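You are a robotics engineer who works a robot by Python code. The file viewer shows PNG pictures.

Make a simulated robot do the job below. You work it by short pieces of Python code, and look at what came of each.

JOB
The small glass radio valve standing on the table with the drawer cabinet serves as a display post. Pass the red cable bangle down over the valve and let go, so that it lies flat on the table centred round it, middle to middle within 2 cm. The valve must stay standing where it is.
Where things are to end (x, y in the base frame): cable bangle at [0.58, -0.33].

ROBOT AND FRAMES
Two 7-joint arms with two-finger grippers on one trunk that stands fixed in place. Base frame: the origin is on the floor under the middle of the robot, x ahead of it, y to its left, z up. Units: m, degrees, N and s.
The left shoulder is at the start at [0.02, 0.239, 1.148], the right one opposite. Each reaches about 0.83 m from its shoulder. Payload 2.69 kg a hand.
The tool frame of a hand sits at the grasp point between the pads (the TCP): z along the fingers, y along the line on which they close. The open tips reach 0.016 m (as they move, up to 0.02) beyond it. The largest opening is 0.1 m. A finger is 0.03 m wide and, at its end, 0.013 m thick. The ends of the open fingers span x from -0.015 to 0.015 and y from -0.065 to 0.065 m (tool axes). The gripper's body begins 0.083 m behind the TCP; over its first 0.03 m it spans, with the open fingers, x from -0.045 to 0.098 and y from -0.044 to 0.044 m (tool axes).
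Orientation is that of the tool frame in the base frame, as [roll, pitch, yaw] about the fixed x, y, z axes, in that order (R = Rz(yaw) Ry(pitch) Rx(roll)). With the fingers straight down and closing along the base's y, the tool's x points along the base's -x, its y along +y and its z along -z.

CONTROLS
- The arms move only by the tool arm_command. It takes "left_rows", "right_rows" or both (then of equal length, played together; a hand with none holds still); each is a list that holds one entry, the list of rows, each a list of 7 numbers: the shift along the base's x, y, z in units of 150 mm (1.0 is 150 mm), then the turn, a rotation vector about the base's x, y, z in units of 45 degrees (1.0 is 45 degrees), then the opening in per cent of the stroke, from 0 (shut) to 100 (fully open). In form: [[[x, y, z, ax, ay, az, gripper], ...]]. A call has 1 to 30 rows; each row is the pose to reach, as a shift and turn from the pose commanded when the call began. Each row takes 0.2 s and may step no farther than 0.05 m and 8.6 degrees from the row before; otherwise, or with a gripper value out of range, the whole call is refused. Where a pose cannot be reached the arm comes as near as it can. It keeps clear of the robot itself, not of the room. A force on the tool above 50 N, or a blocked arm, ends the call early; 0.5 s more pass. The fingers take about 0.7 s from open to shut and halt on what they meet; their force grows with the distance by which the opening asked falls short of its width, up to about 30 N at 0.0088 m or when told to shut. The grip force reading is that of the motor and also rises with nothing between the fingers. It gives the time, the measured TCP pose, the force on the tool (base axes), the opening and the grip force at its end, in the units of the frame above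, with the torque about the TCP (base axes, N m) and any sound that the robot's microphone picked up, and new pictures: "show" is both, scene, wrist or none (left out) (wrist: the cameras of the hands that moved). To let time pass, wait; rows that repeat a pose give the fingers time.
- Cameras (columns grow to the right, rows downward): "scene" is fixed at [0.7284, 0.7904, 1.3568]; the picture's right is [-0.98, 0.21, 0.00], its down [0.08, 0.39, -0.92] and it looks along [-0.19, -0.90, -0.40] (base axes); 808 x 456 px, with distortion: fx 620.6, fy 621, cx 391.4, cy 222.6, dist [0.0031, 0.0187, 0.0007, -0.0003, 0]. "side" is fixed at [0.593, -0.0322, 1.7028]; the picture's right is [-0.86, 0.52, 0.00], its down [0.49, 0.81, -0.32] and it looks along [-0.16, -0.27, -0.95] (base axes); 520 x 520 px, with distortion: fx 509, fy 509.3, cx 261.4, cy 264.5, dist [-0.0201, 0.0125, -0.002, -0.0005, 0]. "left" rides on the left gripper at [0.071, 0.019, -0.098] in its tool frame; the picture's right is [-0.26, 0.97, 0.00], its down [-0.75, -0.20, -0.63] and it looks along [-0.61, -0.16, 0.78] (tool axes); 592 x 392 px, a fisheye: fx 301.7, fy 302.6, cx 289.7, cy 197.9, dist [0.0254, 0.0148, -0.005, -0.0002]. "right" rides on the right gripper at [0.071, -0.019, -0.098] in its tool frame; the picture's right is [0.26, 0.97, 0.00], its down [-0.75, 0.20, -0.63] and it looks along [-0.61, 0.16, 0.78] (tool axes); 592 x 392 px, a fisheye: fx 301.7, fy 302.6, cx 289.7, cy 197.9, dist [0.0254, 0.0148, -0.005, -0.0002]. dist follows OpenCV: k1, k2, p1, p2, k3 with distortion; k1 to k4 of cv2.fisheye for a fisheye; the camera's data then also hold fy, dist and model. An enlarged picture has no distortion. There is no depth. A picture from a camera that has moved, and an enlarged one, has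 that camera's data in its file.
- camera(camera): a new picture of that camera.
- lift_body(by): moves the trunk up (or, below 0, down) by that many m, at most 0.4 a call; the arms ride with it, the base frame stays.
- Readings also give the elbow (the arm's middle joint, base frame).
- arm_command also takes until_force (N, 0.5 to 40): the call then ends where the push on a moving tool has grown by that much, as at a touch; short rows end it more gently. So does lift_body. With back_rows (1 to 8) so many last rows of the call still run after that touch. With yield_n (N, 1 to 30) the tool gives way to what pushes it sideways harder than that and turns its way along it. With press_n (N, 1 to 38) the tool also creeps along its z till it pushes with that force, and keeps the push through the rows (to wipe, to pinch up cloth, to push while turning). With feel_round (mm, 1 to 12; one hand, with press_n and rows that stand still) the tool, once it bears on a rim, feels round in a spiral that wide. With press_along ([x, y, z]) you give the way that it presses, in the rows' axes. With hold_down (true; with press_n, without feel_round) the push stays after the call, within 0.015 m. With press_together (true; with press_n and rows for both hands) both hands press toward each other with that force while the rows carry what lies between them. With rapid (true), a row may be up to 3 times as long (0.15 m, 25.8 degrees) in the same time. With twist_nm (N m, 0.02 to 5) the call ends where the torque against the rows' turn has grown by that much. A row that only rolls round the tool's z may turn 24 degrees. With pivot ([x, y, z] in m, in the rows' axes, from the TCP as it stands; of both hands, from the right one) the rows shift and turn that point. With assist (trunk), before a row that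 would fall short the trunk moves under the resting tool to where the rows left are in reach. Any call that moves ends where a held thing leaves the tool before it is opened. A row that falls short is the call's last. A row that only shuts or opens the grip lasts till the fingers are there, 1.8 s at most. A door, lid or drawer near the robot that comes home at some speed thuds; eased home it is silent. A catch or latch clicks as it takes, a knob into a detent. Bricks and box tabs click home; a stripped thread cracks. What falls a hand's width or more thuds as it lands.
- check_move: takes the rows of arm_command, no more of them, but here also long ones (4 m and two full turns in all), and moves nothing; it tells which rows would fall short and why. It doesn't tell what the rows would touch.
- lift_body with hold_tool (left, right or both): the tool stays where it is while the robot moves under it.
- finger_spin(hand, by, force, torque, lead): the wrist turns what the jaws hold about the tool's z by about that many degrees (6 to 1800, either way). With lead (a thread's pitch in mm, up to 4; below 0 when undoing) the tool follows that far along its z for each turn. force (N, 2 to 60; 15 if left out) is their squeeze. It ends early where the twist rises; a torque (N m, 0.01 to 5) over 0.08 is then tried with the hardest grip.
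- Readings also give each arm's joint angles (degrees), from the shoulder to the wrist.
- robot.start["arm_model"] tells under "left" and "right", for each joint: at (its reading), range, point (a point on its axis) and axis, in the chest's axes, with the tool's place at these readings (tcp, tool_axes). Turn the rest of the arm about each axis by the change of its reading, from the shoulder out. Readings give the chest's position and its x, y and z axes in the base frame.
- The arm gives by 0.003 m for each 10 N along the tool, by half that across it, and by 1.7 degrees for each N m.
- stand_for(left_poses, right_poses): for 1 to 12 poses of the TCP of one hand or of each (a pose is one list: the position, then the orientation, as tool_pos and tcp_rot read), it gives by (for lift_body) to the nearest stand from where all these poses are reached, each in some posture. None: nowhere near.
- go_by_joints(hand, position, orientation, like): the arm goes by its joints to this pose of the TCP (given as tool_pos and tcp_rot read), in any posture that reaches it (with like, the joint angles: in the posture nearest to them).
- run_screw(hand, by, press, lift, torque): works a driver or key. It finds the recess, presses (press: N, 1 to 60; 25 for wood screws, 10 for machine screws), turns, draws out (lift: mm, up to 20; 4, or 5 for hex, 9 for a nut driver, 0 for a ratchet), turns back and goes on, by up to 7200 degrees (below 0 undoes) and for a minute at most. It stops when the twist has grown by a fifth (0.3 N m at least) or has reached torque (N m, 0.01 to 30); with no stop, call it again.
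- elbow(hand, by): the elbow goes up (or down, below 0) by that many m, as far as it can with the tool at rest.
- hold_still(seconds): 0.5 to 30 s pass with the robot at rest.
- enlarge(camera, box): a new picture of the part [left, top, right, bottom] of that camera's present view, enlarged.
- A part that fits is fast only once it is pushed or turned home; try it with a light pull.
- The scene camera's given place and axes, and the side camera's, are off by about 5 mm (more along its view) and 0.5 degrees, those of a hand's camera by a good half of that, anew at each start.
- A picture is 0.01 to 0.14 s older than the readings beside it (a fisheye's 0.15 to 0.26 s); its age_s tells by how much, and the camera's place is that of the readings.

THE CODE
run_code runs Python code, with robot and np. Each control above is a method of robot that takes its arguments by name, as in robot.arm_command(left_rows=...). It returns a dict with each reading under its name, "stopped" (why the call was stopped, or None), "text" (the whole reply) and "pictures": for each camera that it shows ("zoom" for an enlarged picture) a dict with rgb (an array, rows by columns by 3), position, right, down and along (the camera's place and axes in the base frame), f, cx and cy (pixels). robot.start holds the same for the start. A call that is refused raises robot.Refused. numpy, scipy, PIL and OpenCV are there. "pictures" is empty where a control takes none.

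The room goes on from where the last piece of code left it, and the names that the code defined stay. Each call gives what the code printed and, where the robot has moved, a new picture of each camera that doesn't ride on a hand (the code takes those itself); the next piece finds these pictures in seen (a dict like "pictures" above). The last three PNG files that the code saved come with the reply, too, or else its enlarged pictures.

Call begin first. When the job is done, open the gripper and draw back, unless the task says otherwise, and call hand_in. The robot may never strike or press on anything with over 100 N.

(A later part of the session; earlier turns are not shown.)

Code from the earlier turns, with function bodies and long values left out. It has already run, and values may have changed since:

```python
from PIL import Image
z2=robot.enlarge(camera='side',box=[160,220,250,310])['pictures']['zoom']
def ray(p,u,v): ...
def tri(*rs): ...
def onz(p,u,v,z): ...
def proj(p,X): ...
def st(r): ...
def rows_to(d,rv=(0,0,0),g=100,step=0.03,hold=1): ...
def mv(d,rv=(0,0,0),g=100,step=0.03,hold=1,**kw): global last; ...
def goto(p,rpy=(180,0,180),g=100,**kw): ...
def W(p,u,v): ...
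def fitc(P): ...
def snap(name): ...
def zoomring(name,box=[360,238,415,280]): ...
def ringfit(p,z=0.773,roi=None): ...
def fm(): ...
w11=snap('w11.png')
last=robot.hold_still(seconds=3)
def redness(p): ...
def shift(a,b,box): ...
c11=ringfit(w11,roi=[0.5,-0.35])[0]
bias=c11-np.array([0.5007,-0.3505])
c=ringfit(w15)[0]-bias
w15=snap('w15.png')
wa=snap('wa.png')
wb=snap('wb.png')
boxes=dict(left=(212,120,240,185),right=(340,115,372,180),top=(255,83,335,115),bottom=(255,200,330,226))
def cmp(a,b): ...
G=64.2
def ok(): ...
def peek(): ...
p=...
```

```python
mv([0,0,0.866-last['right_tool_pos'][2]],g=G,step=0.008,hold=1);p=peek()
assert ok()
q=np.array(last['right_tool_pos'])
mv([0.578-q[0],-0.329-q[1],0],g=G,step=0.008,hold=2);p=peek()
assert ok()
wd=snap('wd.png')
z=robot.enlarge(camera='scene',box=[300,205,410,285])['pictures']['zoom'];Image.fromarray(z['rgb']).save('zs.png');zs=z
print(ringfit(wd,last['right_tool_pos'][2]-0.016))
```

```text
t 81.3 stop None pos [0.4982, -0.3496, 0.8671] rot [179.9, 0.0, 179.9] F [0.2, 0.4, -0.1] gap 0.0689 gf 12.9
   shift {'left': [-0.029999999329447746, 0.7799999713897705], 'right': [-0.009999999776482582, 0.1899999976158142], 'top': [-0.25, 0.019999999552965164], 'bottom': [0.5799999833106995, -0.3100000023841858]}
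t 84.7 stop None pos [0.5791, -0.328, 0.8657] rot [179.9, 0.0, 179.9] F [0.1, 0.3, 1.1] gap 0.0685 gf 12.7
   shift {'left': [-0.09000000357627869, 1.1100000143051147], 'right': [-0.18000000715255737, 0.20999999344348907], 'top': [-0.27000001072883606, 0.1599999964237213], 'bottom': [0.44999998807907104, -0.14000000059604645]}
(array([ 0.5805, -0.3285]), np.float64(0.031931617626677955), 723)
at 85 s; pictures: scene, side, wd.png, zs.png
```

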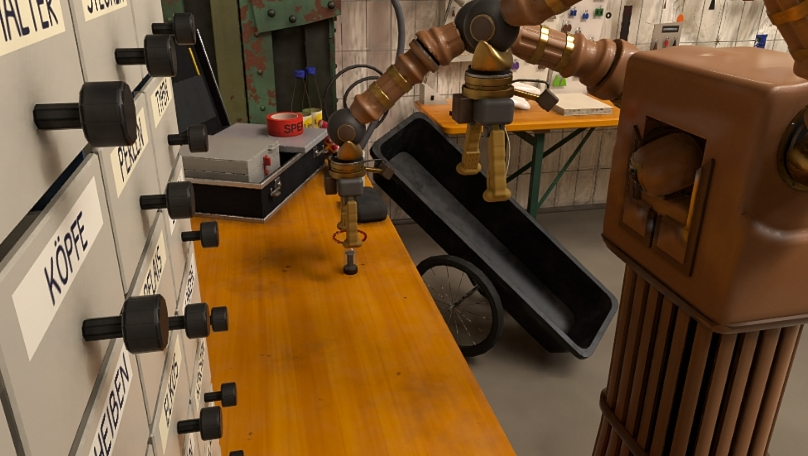

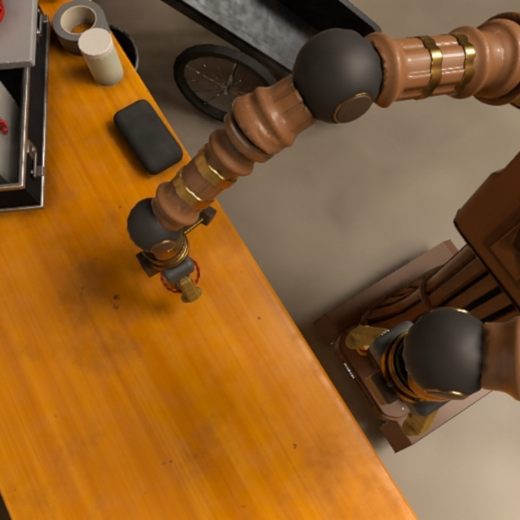

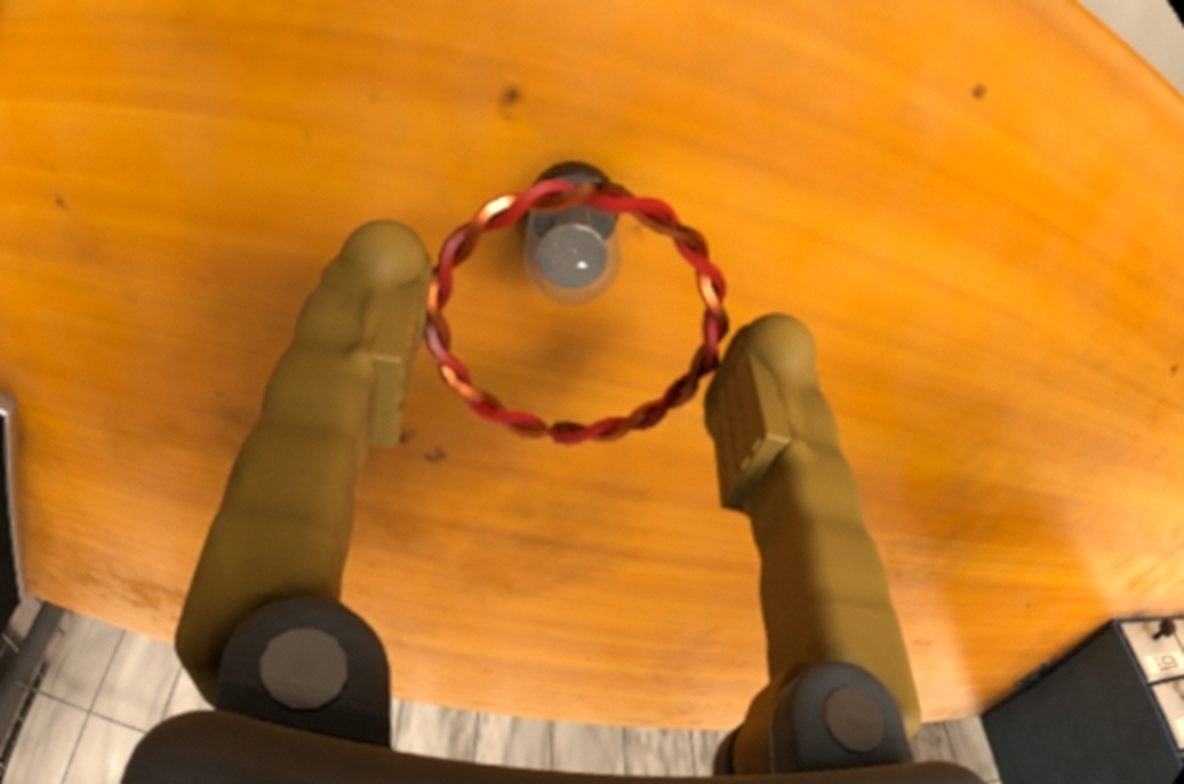

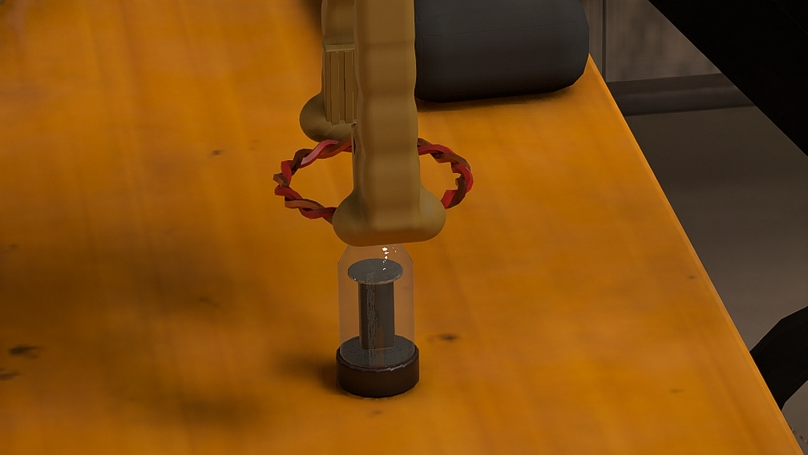

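```python
print('disc',onz(wd,(572-.5)/2,(256-.5)/2,0.813))
mv([-0.0005,-0.0005,0.7945-last['right_tool_pos'][2]],g=G,step=0.007,hold=2);p=peek()
assert ok()
for i in range(10):
    mv([0,0,-0.0012],g=G,hold=2);fm()
    if last['right_mean force'][2]>1.0 or not ok(): break
we=snap('we.png')
z=robot.enlarge(camera='scene',box=[300,215,410,295])['pictures']['zoom'];Image.fromarray(z['rgb']).save('zs.png')
```

```text
disc [ 0.5803 -0.3297  0.813 ]
t 87.3 stop None pos [0.5784, -0.3291, 0.794] rot [179.8, 0.0, 179.9] F [0.0, -0.1, -0.3] gap 0.0685 gf 13.2
   shift {'left': [-0.17000000178813934, 1.090000033378601], 'right': [-0.5899999737739563, 0.07999999821186066], 'top': [-0.8799999952316284, 0.7599999904632568], 'bottom': [4.170000076293945, -3.869999885559082]}
t 88.3 stop None pos [0.5782, -0.3285, 0.7929] rot [179.8, 0.0, 179.9] F [0.3, -1.1, -0.6] gap 0.0685 gf 12.4
   meanF [-0.32, -0.06, -0.1] T [-0.01, -0.03, -0.01]
t 88.9 stop None pos [0.5787, -0.3287, 0.7925] rot [179.8, 0.0, 179.9] F [-0.3, -0.3, -0.3] gap 0.0685 gf 12.7
   meanF [0.03, 0.42, -0.04] T [-0.02, 0.03, -0.02]
t 89.6 stop None pos [0.5772, -0.3283, 0.7907] rot [179.8, 0.0, 179.9] F [0.8, 1.0, -1.3] gap 0.0685 gf 12.3
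   meanF [0.09, 0.25, -0.04] T [-0.01, -0.01, 0.0]
t 90.5 stop None pos [0.5789, -0.3291, 0.7886] rot [179.8, 0.0, 179.9] F [-0.2, -0.4, -0.6] gap 0.0685 gf 12.3
   meanF [0.12, 0.35, 0.17] T [0.03, 0.01, -0.01]
t 91.1 stop None pos [0.5791, -0.3294, 0.7886] rot [179.9, 0.1, 179.9] F [-0.9, 1.1, 2.7] gap 0.0695 gf 12.5
   meanF [-0.12, 0.89, 2.98] T [-0.13, 0.01, -0.01]
at 91 s; pictures: scene, side, we.png, zs.png
```

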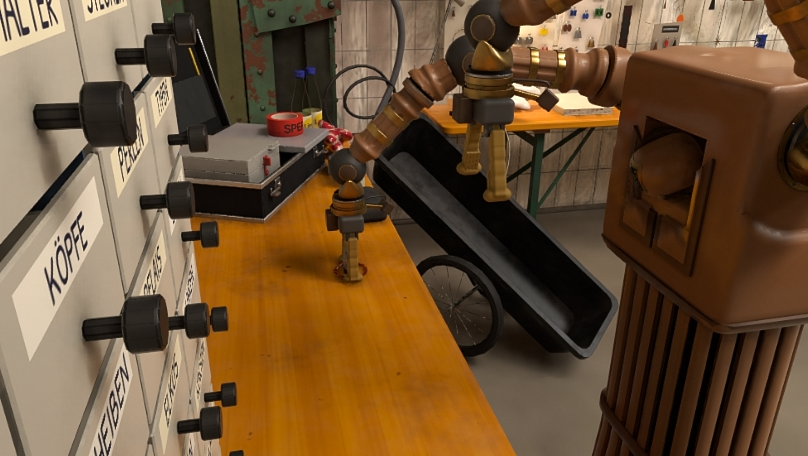

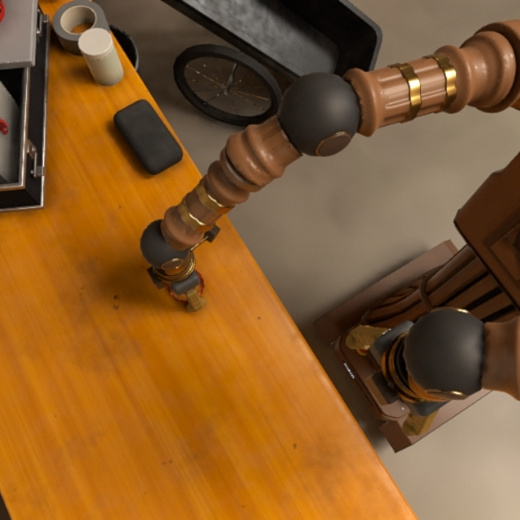

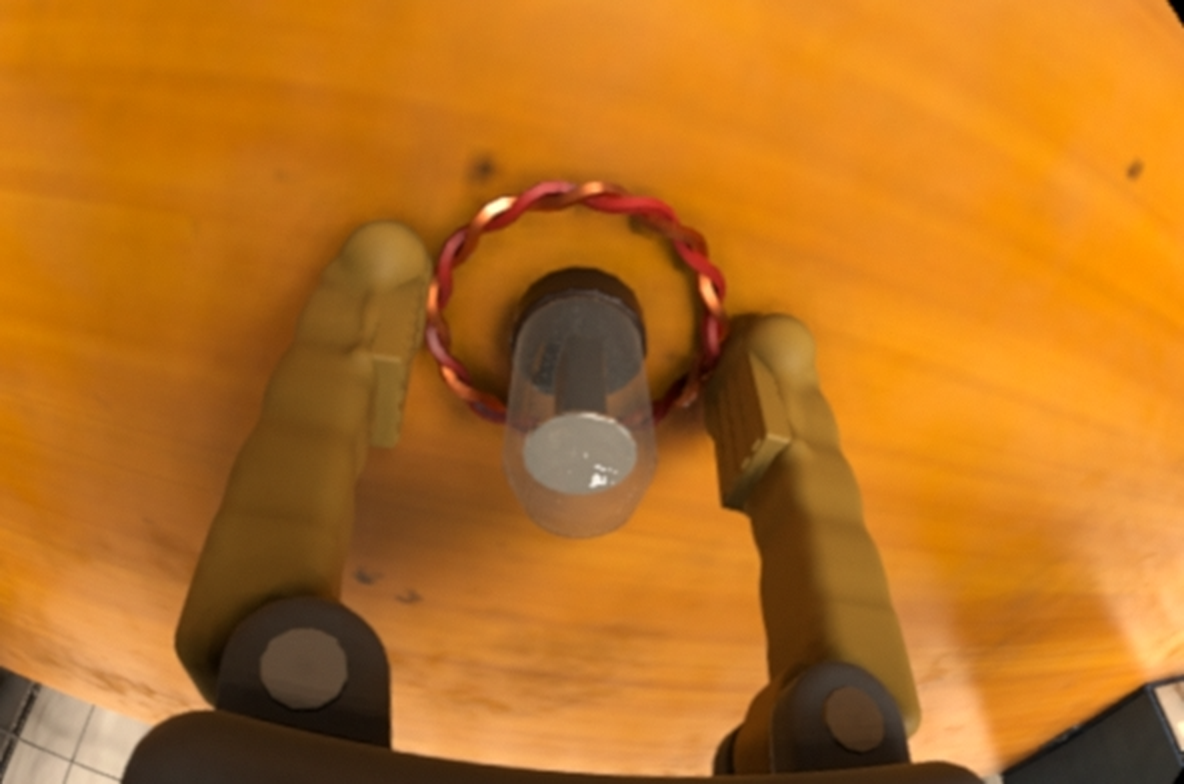

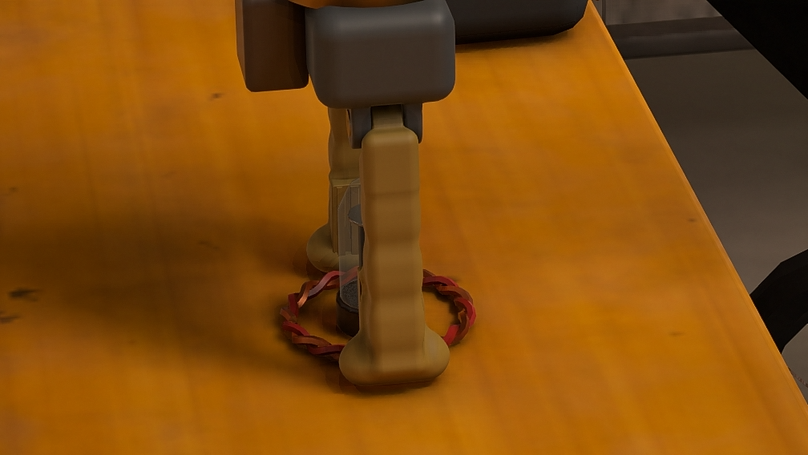

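```python
mv([0,0,0.0005],g=76,hold=2)
mv([0,0,0],g=100,hold=2)
mv([0,0,0.10],g=100,step=0.012,hold=2)
wf=snap('wf.png')
print('ring',ringfit(wf,roi=[0.58,-0.33]))
goto([0.40,-0.48,1.03],g=100)
f1=robot.enlarge(camera='scene',box=[325,230,425,290])['pictures']['zoom']
f2=robot.enlarge(camera='side',box=[140,240,230,330])['pictures']['zoom']
Image.fromarray(f1['rgb']).save('f1.png');Image.fromarray(f2['rgb']).save('f2.png')
c,r,n=ringfit(f2,z=0.7577,roi=[0.5766,-0.3375]);print('side view: ring minus first valve place',c-np.array([0.5766,-0.3375]),r)
print('valve disc was at px',proj(f2,onz(z2,134,343,0.7996)))
```

```text
t 92.3 stop None pos [0.5787, -0.3293, 0.7898] rot [-179.8, 0.0, -180.0] F [0.5, -1.4, 3.3] gap 0.0755 gf 0.2
t 93.3 stop None pos [0.5789, -0.3302, 0.789] rot [-179.9, -0.3, 179.9] F [0.0, -0.9, 0.3] gap 0.1 gf 0.1
t 95.7 stop None pos [0.5785, -0.3289, 0.889] rot [-179.8, -0.2, -180.0] F [0.4, -0.3, -0.1] gap 0.1 gf 0.1
ring (array([ 0.5794, -0.3384]), np.float64(0.0317008441721637), 115)
t 99.1 stop None pos [0.4001, -0.4791, 1.0281] rot [180.0, 0.2, 179.9] F [0.2, -0.3, 0.0] gap 0.1 gf 0.2
side view: ring minus first valve place [ 0.0019 -0.0102] 0.03292758335683408
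valve disc was at px [[249.7393 227.4428]]
at 99 s; pictures: scene, side, wf.png, f1.png, f2.png
```

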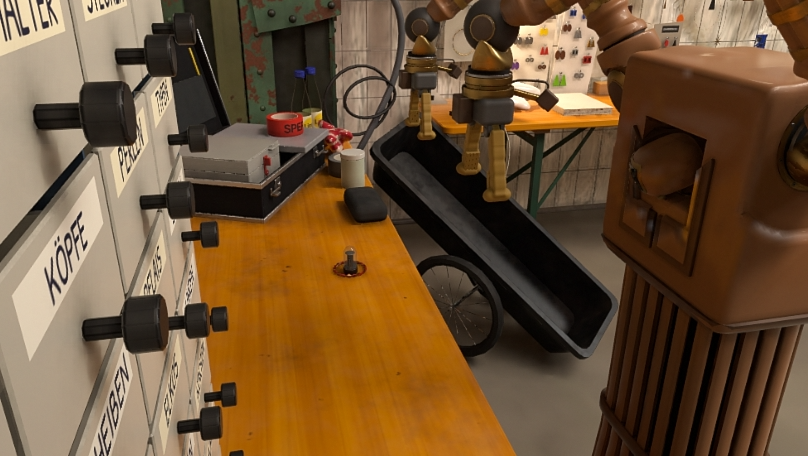

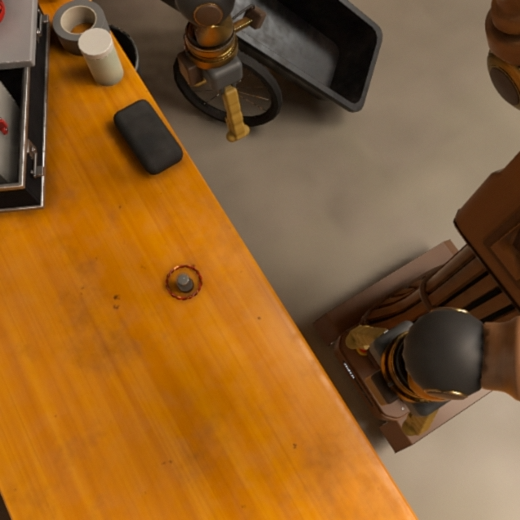

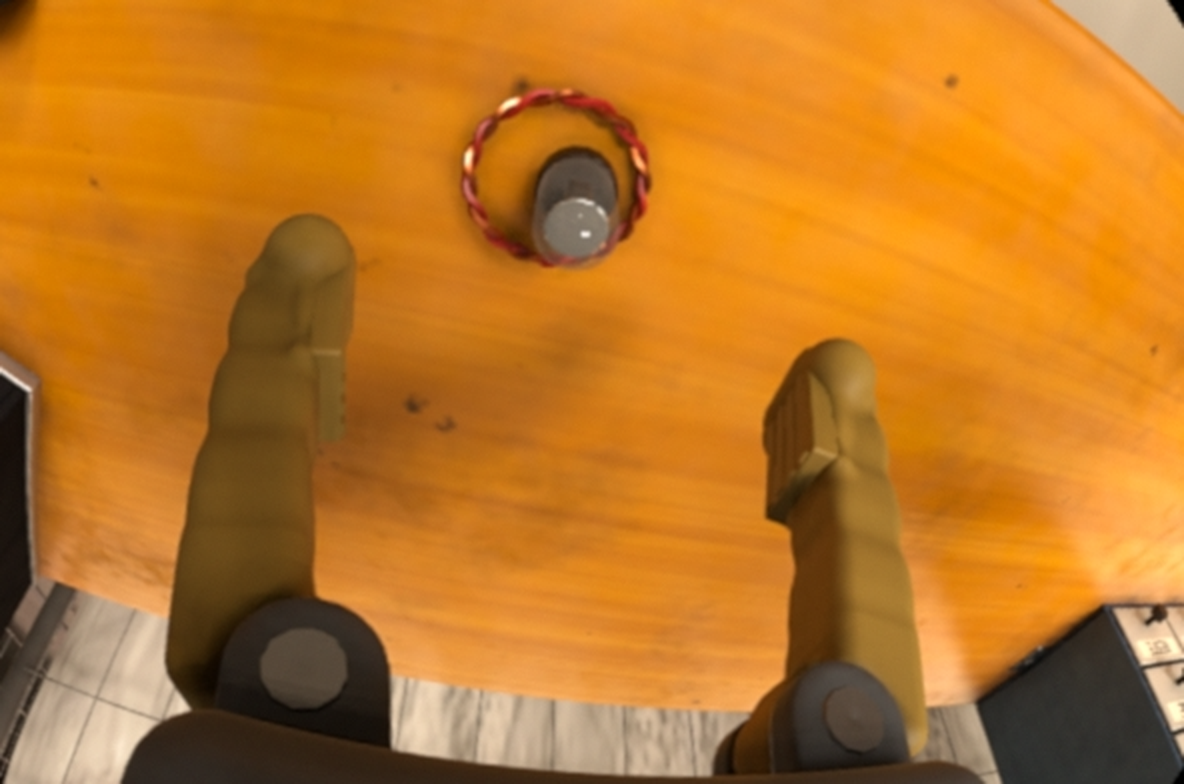

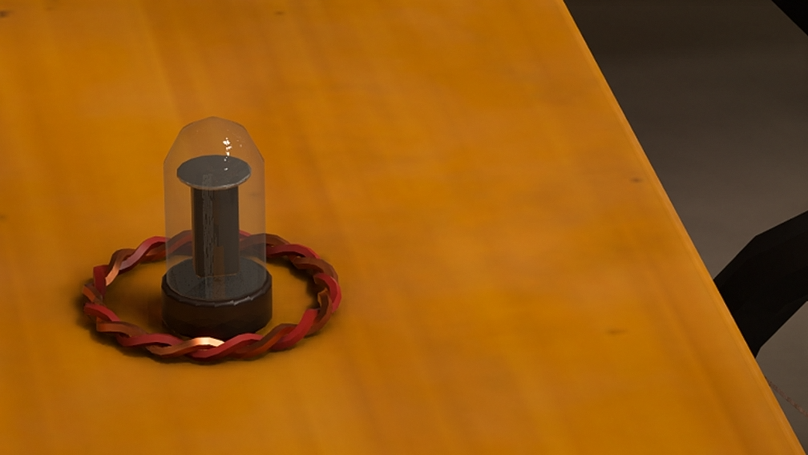

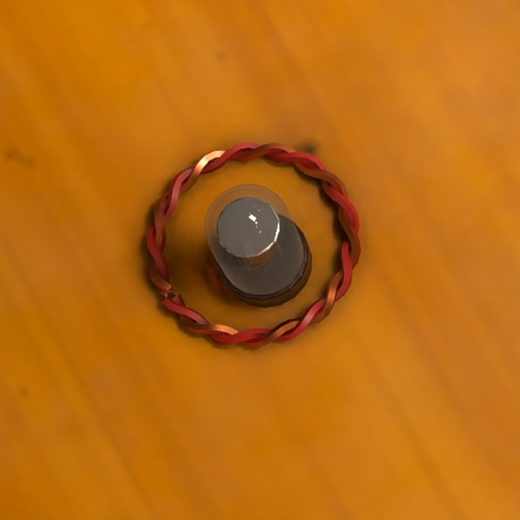

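Request:
hand_in()

```text
Handed in.
```

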